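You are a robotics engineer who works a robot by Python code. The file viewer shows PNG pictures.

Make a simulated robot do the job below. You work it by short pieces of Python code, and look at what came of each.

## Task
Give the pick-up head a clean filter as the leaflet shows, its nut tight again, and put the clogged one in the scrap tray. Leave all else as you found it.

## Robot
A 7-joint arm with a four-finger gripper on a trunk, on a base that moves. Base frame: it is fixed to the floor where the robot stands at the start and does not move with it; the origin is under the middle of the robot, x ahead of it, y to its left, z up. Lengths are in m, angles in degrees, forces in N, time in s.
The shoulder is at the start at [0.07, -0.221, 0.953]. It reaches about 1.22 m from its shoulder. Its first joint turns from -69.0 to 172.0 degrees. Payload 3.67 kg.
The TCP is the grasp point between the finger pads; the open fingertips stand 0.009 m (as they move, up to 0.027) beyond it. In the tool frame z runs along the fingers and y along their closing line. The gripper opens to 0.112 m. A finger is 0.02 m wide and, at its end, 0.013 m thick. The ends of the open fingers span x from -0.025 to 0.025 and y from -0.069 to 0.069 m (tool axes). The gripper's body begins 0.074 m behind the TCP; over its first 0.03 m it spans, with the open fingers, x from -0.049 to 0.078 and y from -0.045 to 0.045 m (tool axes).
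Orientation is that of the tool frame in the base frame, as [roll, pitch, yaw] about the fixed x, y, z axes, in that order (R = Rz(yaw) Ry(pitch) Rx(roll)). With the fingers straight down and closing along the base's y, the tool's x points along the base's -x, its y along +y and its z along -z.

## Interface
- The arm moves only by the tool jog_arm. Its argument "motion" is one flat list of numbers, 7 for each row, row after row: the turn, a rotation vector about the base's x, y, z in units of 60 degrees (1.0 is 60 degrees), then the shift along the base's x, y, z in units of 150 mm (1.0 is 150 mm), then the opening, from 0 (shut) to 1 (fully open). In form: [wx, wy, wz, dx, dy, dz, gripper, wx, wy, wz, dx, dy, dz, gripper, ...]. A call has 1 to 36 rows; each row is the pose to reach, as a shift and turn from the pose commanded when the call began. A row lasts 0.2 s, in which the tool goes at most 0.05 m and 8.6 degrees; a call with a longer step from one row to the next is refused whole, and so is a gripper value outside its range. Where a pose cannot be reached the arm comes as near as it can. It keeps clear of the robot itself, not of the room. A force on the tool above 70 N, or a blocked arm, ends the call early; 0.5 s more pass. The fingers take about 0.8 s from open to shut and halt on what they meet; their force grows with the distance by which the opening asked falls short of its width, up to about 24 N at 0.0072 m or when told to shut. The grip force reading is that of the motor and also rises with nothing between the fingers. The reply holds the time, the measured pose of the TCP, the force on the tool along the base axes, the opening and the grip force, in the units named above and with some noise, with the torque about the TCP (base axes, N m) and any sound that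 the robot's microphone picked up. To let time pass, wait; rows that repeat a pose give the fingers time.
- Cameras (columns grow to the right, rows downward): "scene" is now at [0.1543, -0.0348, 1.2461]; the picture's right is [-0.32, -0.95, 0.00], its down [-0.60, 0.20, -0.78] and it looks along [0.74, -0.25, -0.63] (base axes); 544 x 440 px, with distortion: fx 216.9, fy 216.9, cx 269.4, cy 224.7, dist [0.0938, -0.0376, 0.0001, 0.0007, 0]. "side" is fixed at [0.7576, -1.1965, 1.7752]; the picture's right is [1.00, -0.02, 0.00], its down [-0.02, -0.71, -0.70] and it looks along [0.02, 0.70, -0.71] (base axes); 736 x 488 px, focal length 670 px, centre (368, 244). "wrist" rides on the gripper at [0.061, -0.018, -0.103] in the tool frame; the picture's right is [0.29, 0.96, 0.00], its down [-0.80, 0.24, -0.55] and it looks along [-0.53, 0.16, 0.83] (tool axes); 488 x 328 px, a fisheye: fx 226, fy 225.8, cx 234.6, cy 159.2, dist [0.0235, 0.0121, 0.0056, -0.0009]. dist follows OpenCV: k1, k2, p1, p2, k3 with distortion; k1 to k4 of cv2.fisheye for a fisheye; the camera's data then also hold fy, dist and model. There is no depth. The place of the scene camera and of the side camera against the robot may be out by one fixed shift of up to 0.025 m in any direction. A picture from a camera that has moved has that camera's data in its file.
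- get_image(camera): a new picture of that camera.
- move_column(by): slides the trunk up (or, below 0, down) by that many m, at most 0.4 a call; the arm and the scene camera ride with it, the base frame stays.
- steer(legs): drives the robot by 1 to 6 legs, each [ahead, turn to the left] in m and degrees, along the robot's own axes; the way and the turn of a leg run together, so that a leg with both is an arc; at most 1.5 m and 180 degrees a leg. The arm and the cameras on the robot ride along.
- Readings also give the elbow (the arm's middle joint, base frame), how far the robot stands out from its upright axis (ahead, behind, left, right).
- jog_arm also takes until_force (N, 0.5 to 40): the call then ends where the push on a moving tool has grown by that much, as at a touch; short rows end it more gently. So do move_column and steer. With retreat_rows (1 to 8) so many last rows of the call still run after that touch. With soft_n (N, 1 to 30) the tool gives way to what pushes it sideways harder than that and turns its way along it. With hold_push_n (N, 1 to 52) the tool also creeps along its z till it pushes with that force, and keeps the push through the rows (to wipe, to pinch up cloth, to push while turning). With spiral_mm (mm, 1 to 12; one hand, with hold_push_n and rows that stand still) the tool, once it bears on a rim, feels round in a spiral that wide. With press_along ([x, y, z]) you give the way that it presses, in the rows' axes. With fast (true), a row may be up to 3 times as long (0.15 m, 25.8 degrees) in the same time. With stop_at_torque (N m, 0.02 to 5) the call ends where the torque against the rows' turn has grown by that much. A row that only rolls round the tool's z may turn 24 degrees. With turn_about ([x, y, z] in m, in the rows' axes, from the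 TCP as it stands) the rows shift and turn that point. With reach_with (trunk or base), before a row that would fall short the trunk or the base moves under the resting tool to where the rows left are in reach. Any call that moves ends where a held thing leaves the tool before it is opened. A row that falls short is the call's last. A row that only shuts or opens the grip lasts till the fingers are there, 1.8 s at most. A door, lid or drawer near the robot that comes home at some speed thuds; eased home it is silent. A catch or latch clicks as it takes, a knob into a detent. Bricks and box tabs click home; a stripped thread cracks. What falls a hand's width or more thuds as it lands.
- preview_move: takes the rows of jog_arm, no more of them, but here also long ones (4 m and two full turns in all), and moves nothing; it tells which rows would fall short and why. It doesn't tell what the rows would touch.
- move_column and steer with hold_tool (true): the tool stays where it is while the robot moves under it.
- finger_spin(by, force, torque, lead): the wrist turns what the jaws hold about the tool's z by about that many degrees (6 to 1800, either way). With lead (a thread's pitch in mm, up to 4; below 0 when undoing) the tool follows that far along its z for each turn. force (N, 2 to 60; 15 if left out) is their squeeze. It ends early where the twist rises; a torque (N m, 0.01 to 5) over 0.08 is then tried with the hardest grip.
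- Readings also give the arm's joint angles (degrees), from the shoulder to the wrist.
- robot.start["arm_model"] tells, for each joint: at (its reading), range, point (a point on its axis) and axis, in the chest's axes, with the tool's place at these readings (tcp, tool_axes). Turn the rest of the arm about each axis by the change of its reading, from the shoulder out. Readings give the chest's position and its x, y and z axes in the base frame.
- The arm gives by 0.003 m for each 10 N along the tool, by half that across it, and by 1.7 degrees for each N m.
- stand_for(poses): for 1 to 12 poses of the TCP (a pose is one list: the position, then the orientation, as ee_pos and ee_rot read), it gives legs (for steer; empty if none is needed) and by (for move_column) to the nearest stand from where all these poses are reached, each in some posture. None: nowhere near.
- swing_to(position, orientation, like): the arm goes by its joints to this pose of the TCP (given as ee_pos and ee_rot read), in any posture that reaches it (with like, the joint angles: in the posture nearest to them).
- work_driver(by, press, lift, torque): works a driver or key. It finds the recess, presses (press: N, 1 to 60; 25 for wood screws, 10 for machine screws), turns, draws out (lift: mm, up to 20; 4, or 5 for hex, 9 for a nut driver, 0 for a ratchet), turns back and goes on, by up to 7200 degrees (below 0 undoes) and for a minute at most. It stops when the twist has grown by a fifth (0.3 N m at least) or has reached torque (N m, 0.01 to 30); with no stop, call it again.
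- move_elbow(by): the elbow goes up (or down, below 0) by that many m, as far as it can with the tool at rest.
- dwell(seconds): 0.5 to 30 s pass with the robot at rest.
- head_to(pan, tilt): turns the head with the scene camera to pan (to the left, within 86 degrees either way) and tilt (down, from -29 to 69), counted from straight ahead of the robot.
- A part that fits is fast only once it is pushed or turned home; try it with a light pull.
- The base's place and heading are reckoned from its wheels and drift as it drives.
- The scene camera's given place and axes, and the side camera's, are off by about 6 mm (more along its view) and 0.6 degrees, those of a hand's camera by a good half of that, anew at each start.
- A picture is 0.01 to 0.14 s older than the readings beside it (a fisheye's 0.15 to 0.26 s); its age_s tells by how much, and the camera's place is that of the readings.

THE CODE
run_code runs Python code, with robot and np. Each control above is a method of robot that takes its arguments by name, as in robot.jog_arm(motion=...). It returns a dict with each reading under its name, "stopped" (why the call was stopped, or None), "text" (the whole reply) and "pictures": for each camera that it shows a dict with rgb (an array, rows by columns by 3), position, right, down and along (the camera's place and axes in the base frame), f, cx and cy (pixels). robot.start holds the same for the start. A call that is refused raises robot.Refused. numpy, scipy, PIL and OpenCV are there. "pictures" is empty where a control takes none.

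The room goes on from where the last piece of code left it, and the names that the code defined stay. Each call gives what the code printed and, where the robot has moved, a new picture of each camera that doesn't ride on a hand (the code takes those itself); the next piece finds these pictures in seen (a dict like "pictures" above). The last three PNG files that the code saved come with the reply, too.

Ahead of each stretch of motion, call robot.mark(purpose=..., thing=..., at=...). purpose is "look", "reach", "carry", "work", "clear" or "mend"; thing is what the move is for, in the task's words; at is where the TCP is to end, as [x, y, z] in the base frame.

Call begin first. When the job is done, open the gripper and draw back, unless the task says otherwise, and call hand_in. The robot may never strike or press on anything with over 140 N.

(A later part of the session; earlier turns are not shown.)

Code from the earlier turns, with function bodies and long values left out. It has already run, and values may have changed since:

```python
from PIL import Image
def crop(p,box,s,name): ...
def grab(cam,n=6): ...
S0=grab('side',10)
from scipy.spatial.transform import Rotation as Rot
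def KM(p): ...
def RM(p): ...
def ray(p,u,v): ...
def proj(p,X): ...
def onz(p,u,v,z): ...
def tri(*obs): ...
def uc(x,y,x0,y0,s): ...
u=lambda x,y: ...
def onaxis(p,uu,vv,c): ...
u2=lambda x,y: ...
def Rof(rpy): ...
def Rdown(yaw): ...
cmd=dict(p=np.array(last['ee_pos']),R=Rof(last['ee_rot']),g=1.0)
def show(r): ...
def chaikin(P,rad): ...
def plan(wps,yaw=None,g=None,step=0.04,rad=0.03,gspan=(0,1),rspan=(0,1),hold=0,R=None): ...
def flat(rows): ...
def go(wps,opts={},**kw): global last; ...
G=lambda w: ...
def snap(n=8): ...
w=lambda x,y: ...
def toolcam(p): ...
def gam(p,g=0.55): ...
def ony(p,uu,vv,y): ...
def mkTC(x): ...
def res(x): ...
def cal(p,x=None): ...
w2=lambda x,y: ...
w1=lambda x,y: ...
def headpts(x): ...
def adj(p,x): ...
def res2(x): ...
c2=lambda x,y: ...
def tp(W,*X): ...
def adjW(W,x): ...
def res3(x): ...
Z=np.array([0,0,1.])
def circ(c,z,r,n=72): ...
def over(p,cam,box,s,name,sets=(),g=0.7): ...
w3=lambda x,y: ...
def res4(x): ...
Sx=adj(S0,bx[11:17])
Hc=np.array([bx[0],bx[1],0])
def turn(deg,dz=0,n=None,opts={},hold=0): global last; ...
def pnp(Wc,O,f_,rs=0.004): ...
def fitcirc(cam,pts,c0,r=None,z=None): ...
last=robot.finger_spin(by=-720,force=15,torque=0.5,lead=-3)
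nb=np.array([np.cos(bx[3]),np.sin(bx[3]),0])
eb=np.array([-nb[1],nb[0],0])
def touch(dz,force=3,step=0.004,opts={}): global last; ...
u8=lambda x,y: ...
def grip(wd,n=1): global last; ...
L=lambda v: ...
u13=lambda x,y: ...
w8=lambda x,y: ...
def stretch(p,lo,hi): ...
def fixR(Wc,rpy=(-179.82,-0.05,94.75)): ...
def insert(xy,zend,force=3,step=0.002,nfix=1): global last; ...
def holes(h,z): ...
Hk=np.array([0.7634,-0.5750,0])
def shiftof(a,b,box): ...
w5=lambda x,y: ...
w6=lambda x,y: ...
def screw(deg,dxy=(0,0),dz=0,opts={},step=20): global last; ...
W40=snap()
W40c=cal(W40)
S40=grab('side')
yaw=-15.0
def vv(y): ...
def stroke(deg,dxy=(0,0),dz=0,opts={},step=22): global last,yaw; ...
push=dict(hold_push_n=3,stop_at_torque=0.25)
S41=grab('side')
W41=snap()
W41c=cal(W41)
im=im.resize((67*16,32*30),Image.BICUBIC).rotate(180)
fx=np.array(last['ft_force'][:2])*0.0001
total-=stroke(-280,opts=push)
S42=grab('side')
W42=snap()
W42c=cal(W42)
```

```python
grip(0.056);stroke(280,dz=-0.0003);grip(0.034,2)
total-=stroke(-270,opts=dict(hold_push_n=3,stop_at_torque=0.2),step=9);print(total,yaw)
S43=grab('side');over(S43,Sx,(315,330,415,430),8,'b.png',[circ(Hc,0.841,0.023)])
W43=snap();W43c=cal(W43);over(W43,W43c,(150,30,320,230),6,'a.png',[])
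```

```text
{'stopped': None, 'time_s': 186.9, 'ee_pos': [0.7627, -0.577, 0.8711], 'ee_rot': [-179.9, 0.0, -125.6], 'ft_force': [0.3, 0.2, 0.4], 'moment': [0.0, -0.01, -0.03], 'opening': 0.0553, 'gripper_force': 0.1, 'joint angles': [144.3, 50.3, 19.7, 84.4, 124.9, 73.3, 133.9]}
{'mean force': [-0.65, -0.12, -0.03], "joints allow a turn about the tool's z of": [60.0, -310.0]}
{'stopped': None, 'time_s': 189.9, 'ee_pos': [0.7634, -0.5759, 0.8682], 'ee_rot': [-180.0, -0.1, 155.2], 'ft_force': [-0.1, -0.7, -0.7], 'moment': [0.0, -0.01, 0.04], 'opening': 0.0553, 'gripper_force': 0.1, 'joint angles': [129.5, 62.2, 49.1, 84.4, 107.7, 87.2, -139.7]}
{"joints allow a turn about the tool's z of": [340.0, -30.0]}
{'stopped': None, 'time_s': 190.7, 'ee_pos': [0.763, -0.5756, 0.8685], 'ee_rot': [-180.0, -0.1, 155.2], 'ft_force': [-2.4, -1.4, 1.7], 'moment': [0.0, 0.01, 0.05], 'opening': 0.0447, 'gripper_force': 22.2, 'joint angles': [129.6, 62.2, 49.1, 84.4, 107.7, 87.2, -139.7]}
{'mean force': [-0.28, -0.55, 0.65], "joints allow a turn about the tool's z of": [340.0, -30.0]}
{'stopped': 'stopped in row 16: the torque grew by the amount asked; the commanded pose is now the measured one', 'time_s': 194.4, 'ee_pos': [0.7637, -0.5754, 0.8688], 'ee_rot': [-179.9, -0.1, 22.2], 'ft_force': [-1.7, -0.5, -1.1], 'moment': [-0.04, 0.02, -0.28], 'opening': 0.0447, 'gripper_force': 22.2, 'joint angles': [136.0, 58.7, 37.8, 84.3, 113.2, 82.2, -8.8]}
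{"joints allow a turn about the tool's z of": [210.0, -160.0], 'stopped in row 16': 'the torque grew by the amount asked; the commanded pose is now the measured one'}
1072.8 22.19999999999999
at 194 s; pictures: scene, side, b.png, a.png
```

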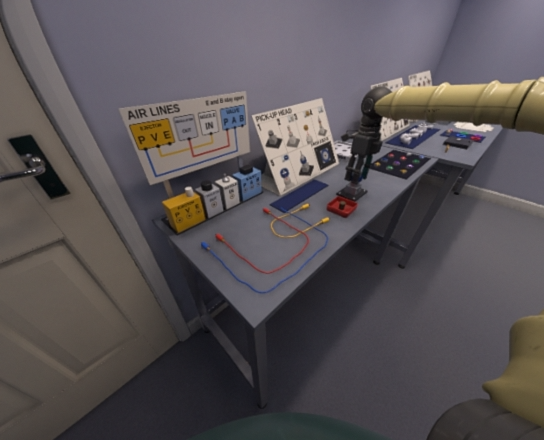

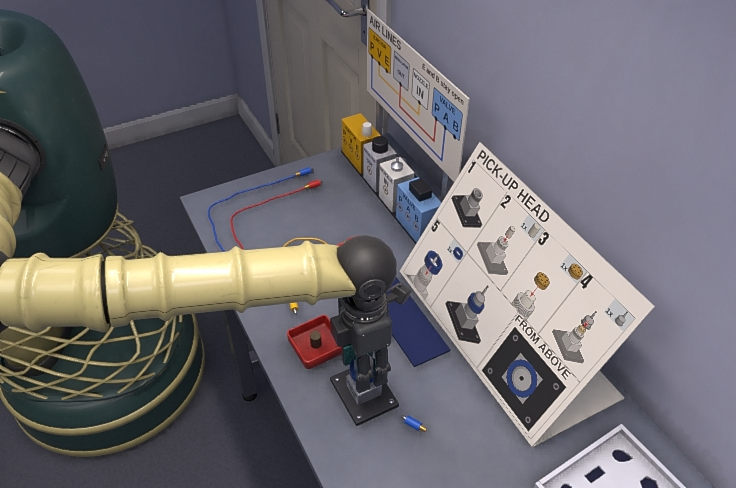

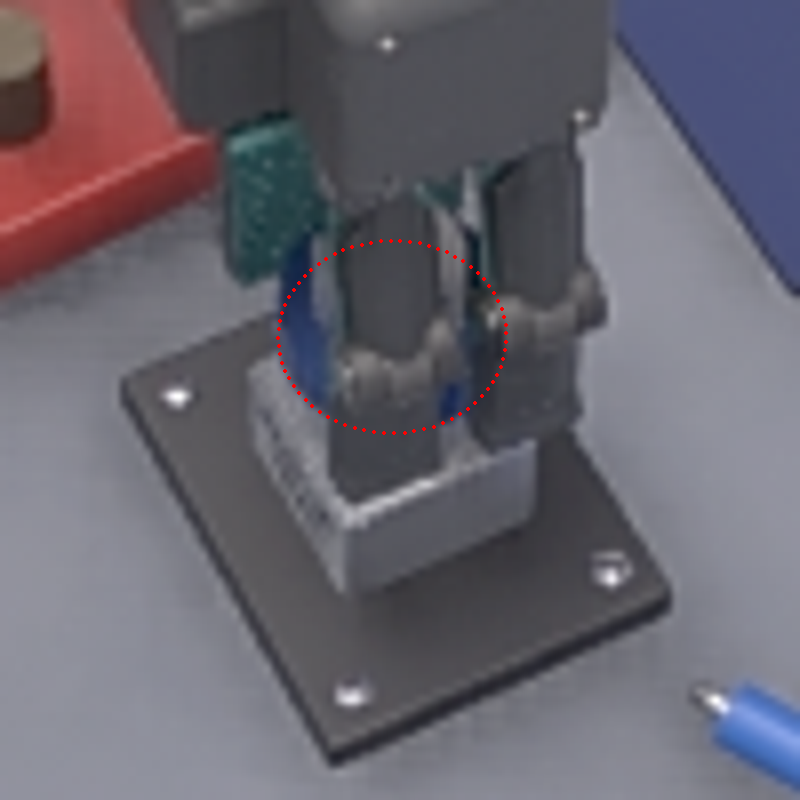

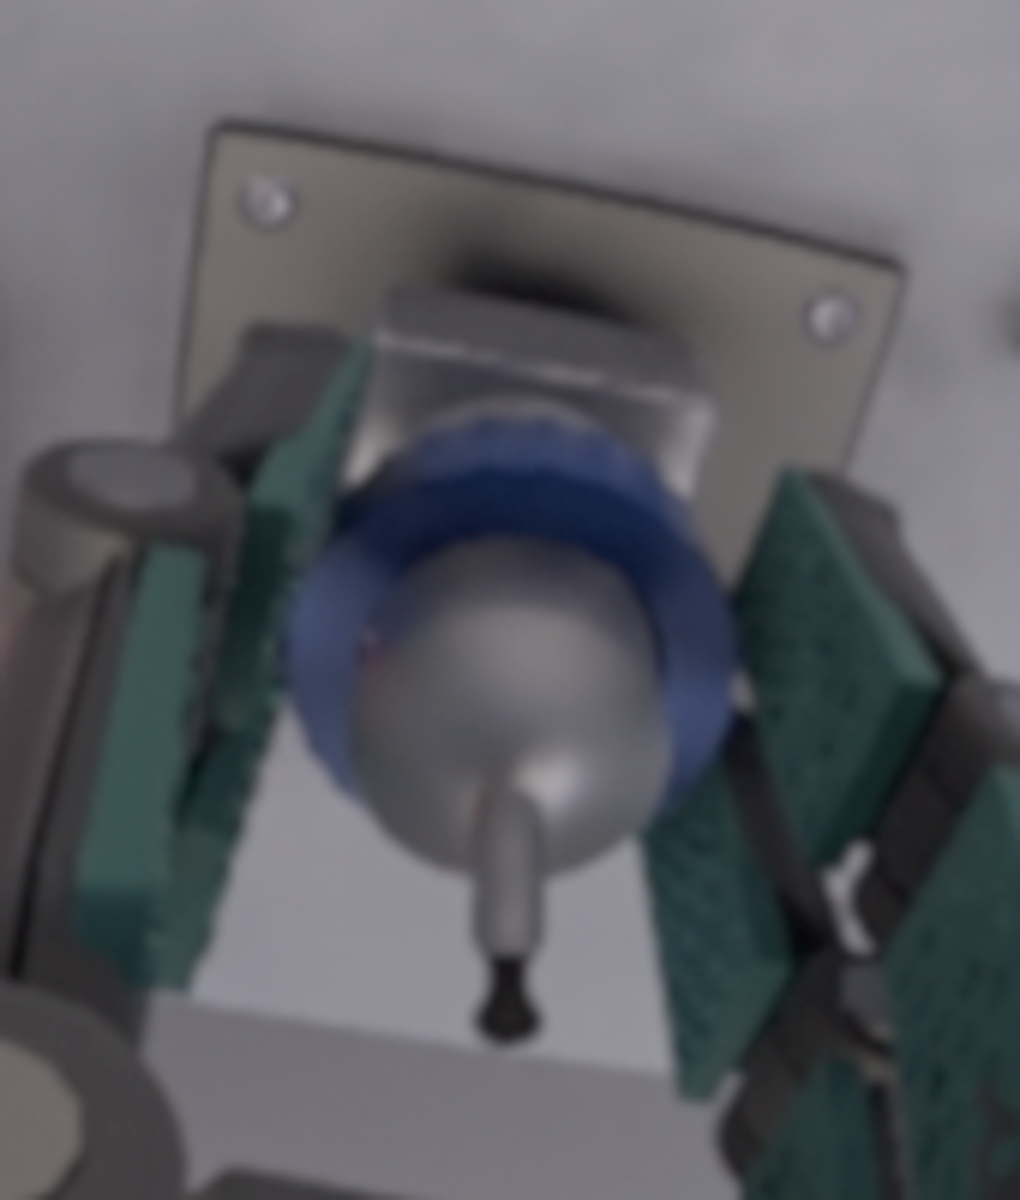

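```python
total-=stroke(-6,step=2,dz=-0.0003);print(total,yaw)
```

```text
{'stopped': None, 'time_s': 195.3, 'ee_pos': [0.764, -0.5753, 0.8688], 'ee_rot': [-179.9, 0.0, 17.3], 'ft_force': [-2.0, -2.5, -0.1], 'moment': [-0.01, 0.03, 0.27], 'opening': 0.0447, 'gripper_force': 22.3, 'joint angles': [136.2, 58.4, 37.3, 84.2, 113.5, 82.0, -3.9]}
{"joints allow a turn about the tool's z of": [200.0, -170.0]}
1078.8 16.19999999999999
at 195 s; pictures: scene, side
```

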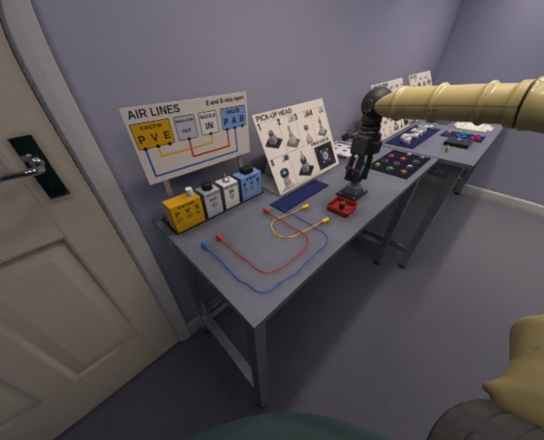

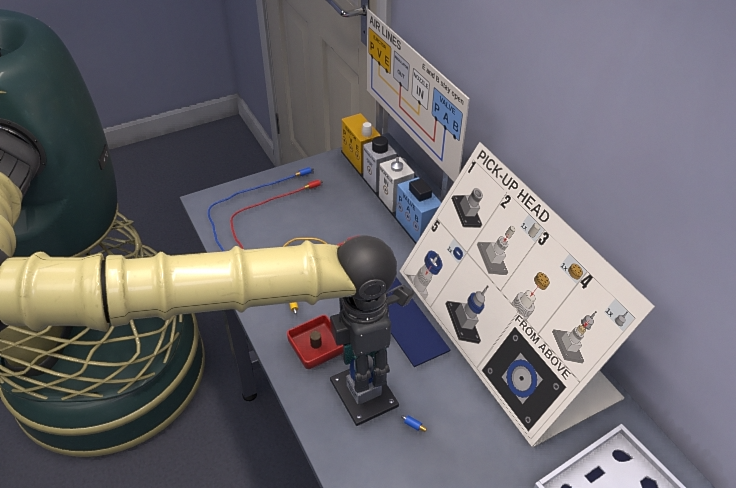

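```python
W44=snap(12)
total-=stroke(-12,step=1.5,opts=dict(stop_at_torque=0.2));print(total,yaw)
W45=snap(12)
a=np.vstack([gam(p,0.6)[92:118,205:270] for p in(W43,W44,W45)]);crop(a,(0,0,65,78),14,'a.png')
```

```text
{'stopped': None, 'time_s': 197.9, 'ee_pos': [0.7632, -0.5756, 0.8687], 'ee_rot': [180.0, -0.2, 5.6], 'ft_force': [-1.5, -0.8, 0.5], 'moment': [0.05, 0.09, 0.5], 'opening': 0.044, 'gripper_force': 20.7, 'joint angles': [137.1, 58.1, 35.9, 84.4, 113.9, 81.3, 7.7]}
{"joints allow a turn about the tool's z of": [190.0, -180.0]}
1090.8 4.199999999999989
at 198 s; pictures: scene, side, a.png
```

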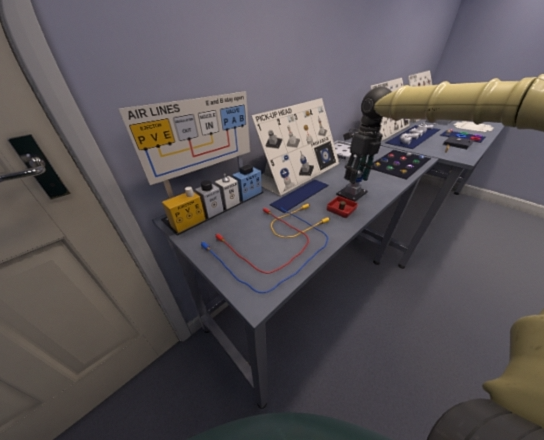

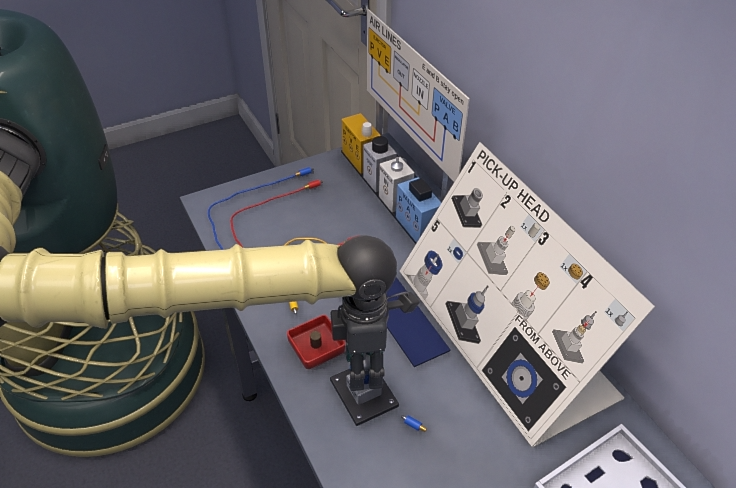

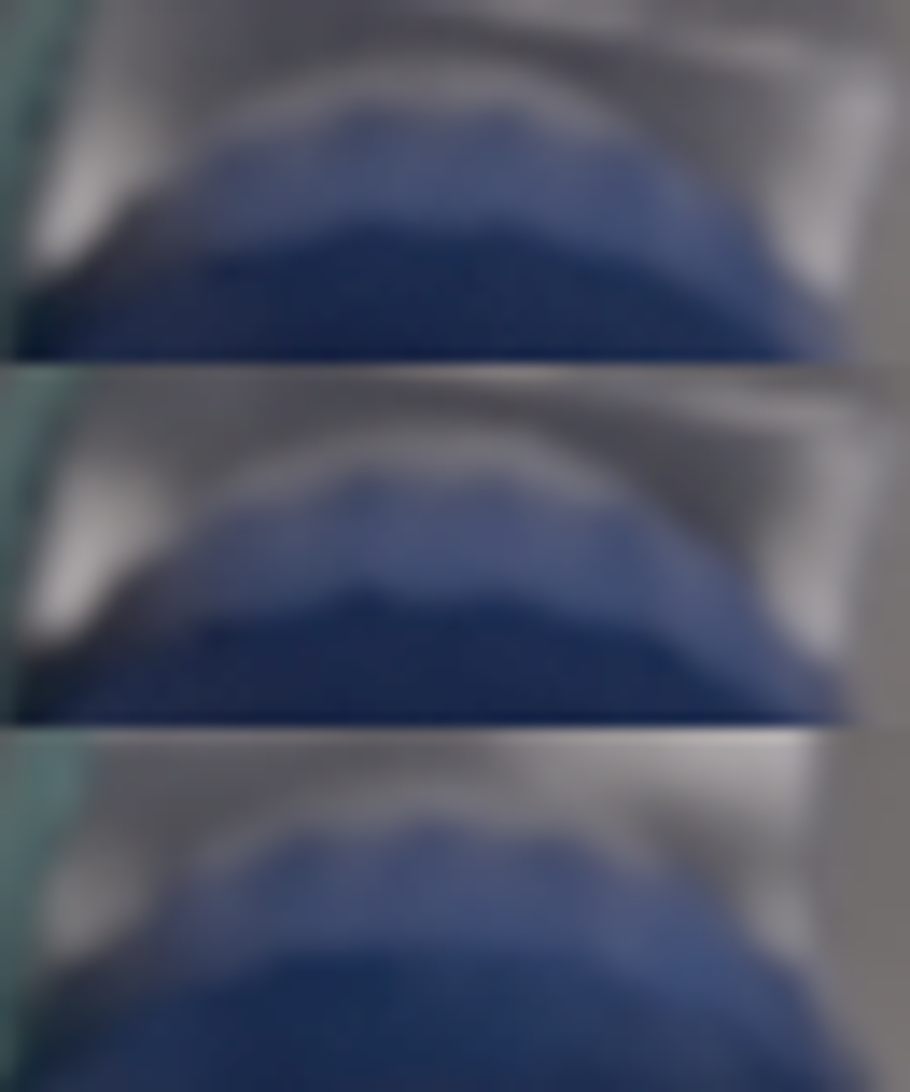

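```python
cmd.update(p=np.array(last['ee_pos']),R=Rof(last['ee_rot']))
end=cmd['p']+Z*0.16-nb*0.09+eb*0.03
robot.mark(purpose='clear',thing="the pick-up head's nut",at=L(end))
grip(0.062)
go([cmd['p']+Z*0.11,end],g=1.0,gspan=(0.1,0.8),rad=0.035,step=0.035,hold=1)
print(last['text'])
SE=grab('side',12);CE=grab('scene',10);WE=snap()
a=np.hstack([gam(p,0.8)[335:435,320:410] for p in(S0,SE)]);crop(a,(0,0,180,100),8,'a.png')
df=np.abs(SE['rgb'].astype(int)-S0['rgb']).max(2);crop(np.clip(df*4,0,255).astype(np.uint8),(150,0,736,488),2,'b.png')
crop(gam(WE,0.8),(0,0,488,328),2.5,'c.png')
```

```text
{'stopped': None, 'time_s': 198.5, 'ee_pos': [0.7634, -0.5754, 0.8684], 'ee_rot': [-179.9, -0.2, 4.7], 'ft_force': [-0.4, 0.3, 1.4], 'moment': [0.01, 0.01, 0.05], 'opening': 0.0626, 'gripper_force': 0.1, 'joint angles': [137.1, 58.1, 35.9, 84.4, 114.1, 81.2, 8.4]}
{'mean force': [-0.9, -0.77, -0.09], "joints allow a turn about the tool's z of": [190.0, -180.0]}
{'stopped': None, 'time_s': 200.7, 'ee_pos': [0.67, -0.5907, 1.0256], 'ee_rot': [-180.0, -0.5, 4.7], 'ft_force': [-0.3, -0.5, 0.2], 'moment': [0.02, 0.01, 0.01], 'opening': 0.112, 'gripper_force': 0.1, 'joint angles': [155.3, 63.5, 35.8, 89.5, 114.0, 97.6, 10.1]}
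{"joints allow a turn about the tool's z of": [190.0, -180.0]}
time_s: 200.7
ee_pos: [0.67, -0.5907, 1.0256]
ee_rot: [-180.0, -0.5, 4.7]
ft_force: [-0.3, -0.5, 0.2]
moment: [0.02, 0.01, 0.01]
opening: 0.112
gripper_force: 0.1
joint angles: [155.3, 63.5, 35.8, 89.5, 114.0, 97.6, 10.1]
elbow: [0.1993, -0.6767, 1.1686]
joints allow a turn about the tool's z of: [190.0, -180.0]
trunk travel left (down, up): [-0.401, 0.439]
robot x, y, heading: [-0.0014, -0.0043, 0.4]
stands out: [0.754, 0.28, 0.3, 0.766]
chest position: [-0.0001, -0.0005, 0.9527]
chest axes: [[1.0, -0.0001, -0.0002], [0.0001, 1.0, 0.0009], [0.0002, -0.0009, 1.0]]
head pan, tilt: [-18.4, 38.9]
at 201 s; pictures: scene, side, a.png, b.png, c.png
```

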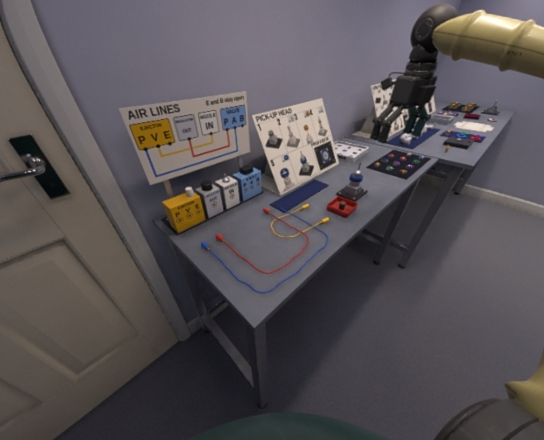

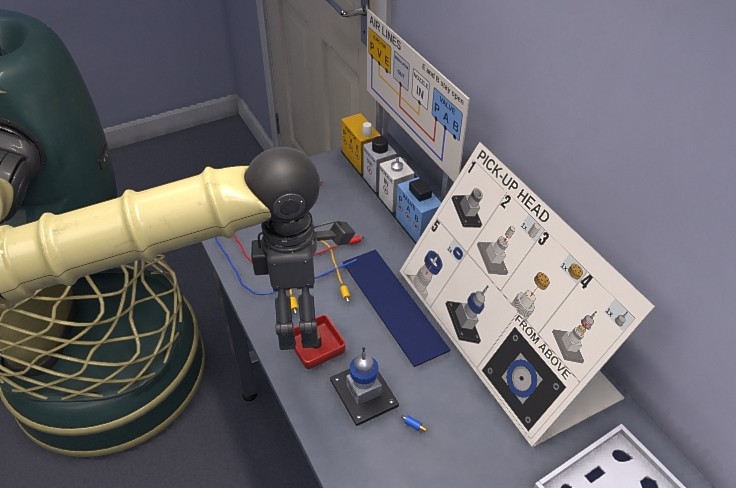

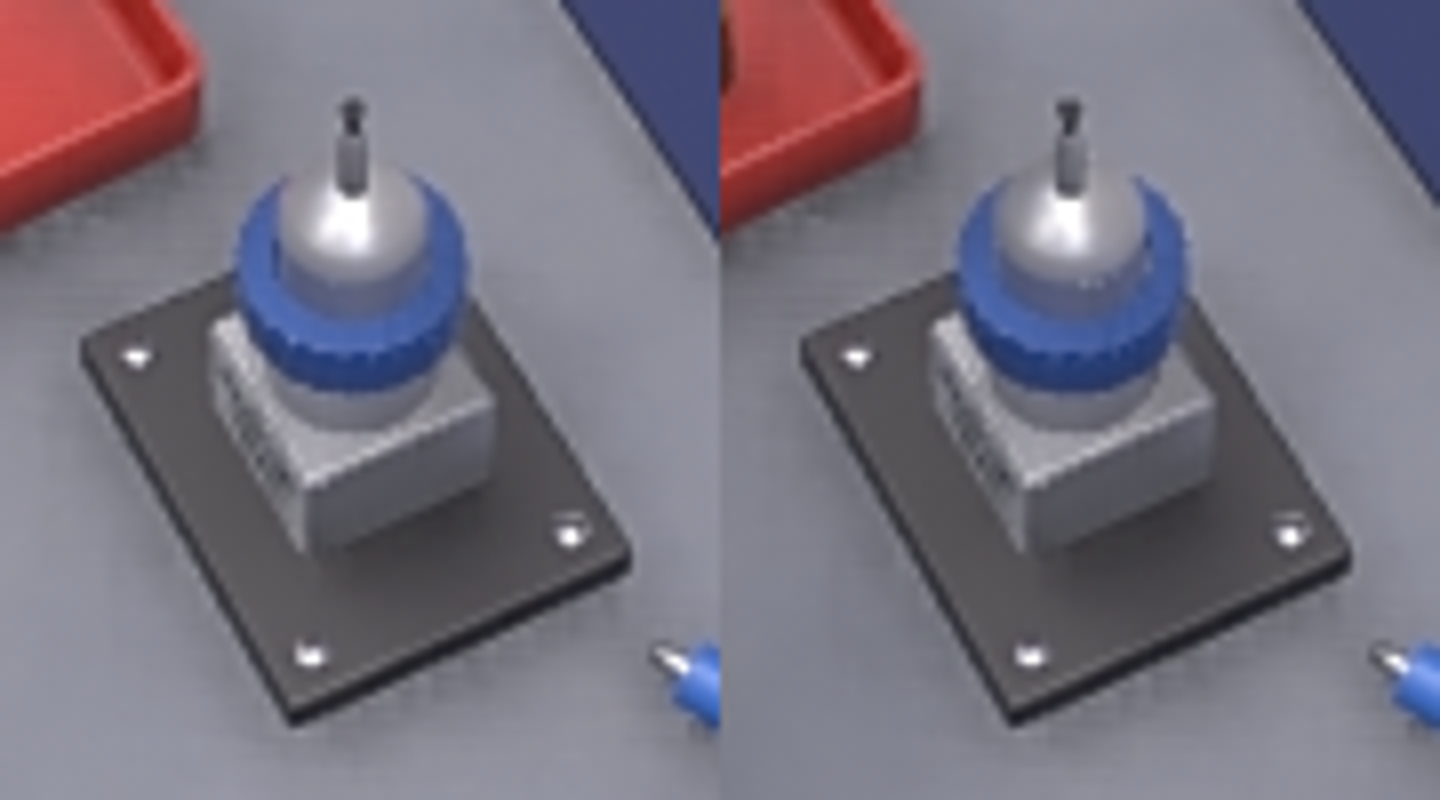

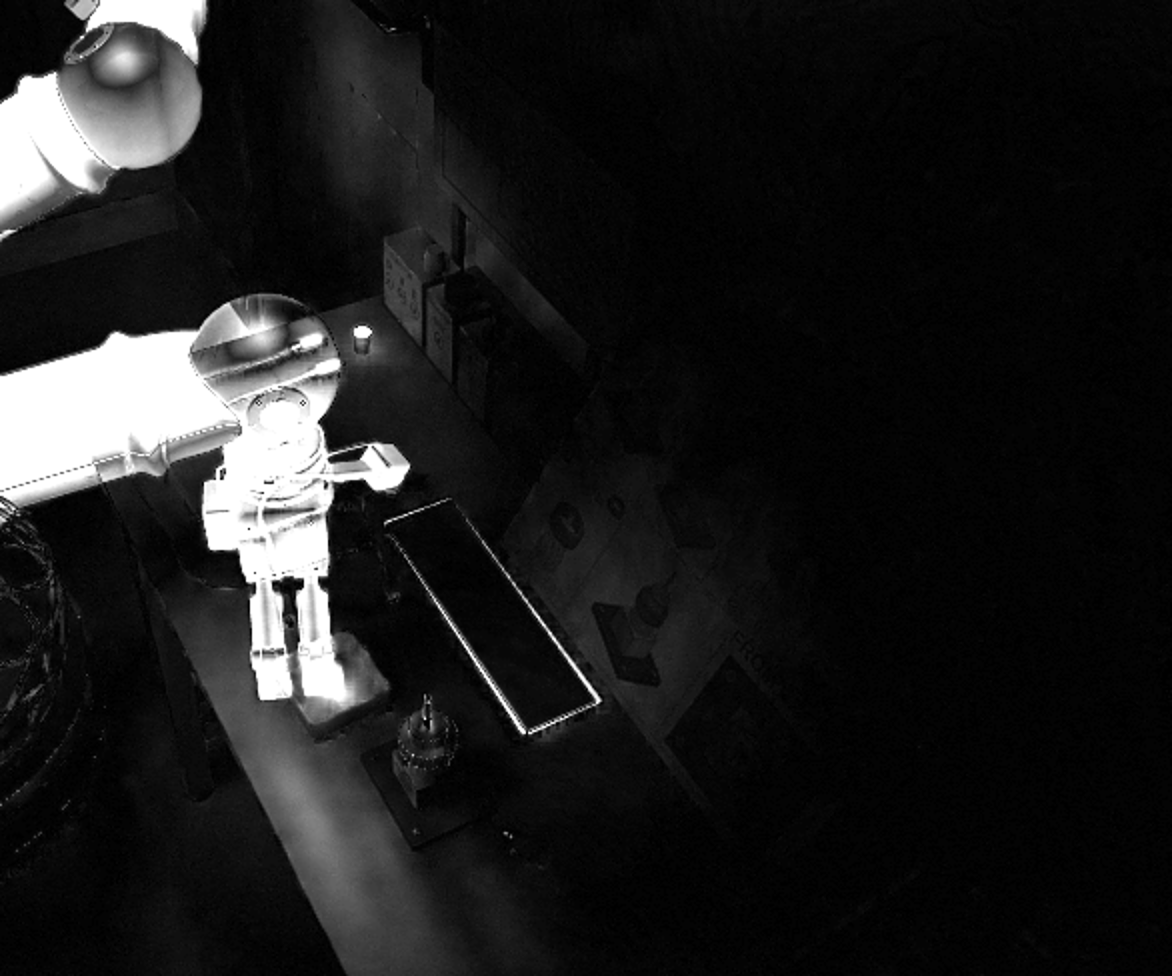

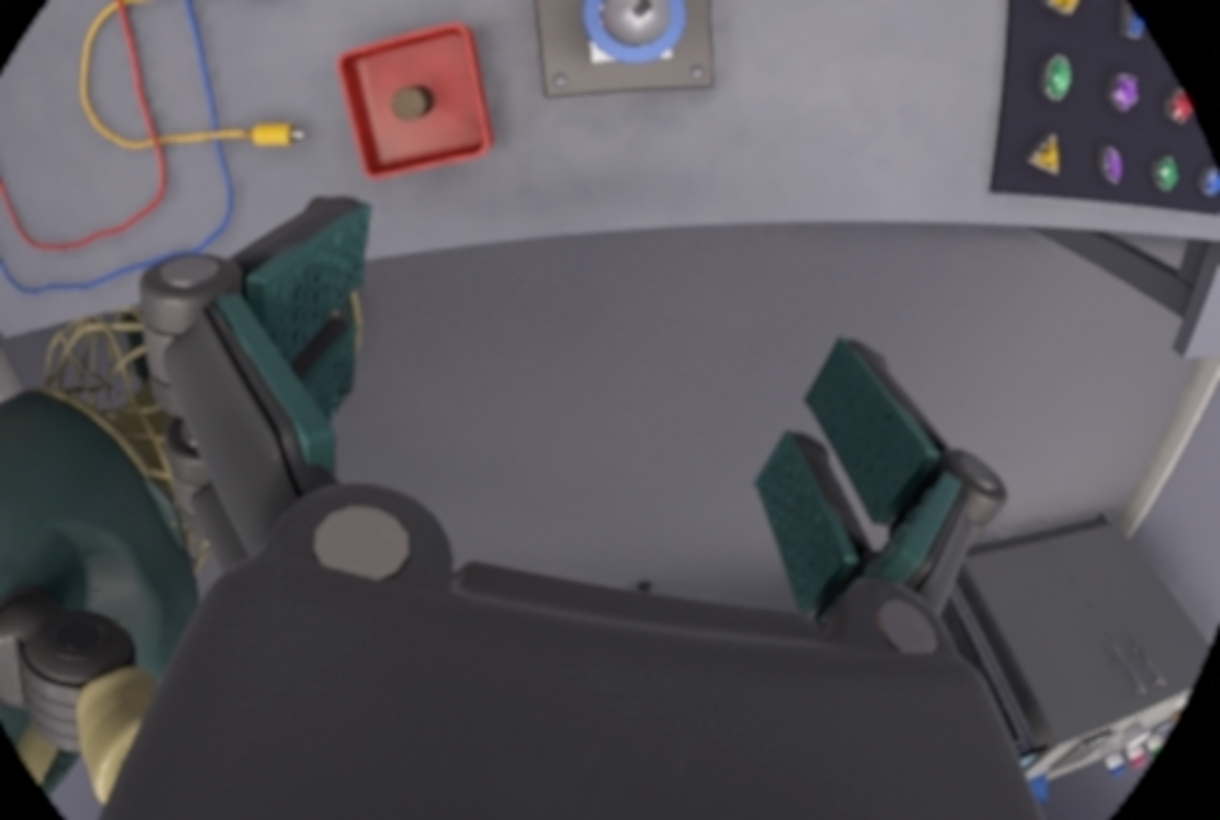

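Request:
hand_in()

```text
Handed in.
```

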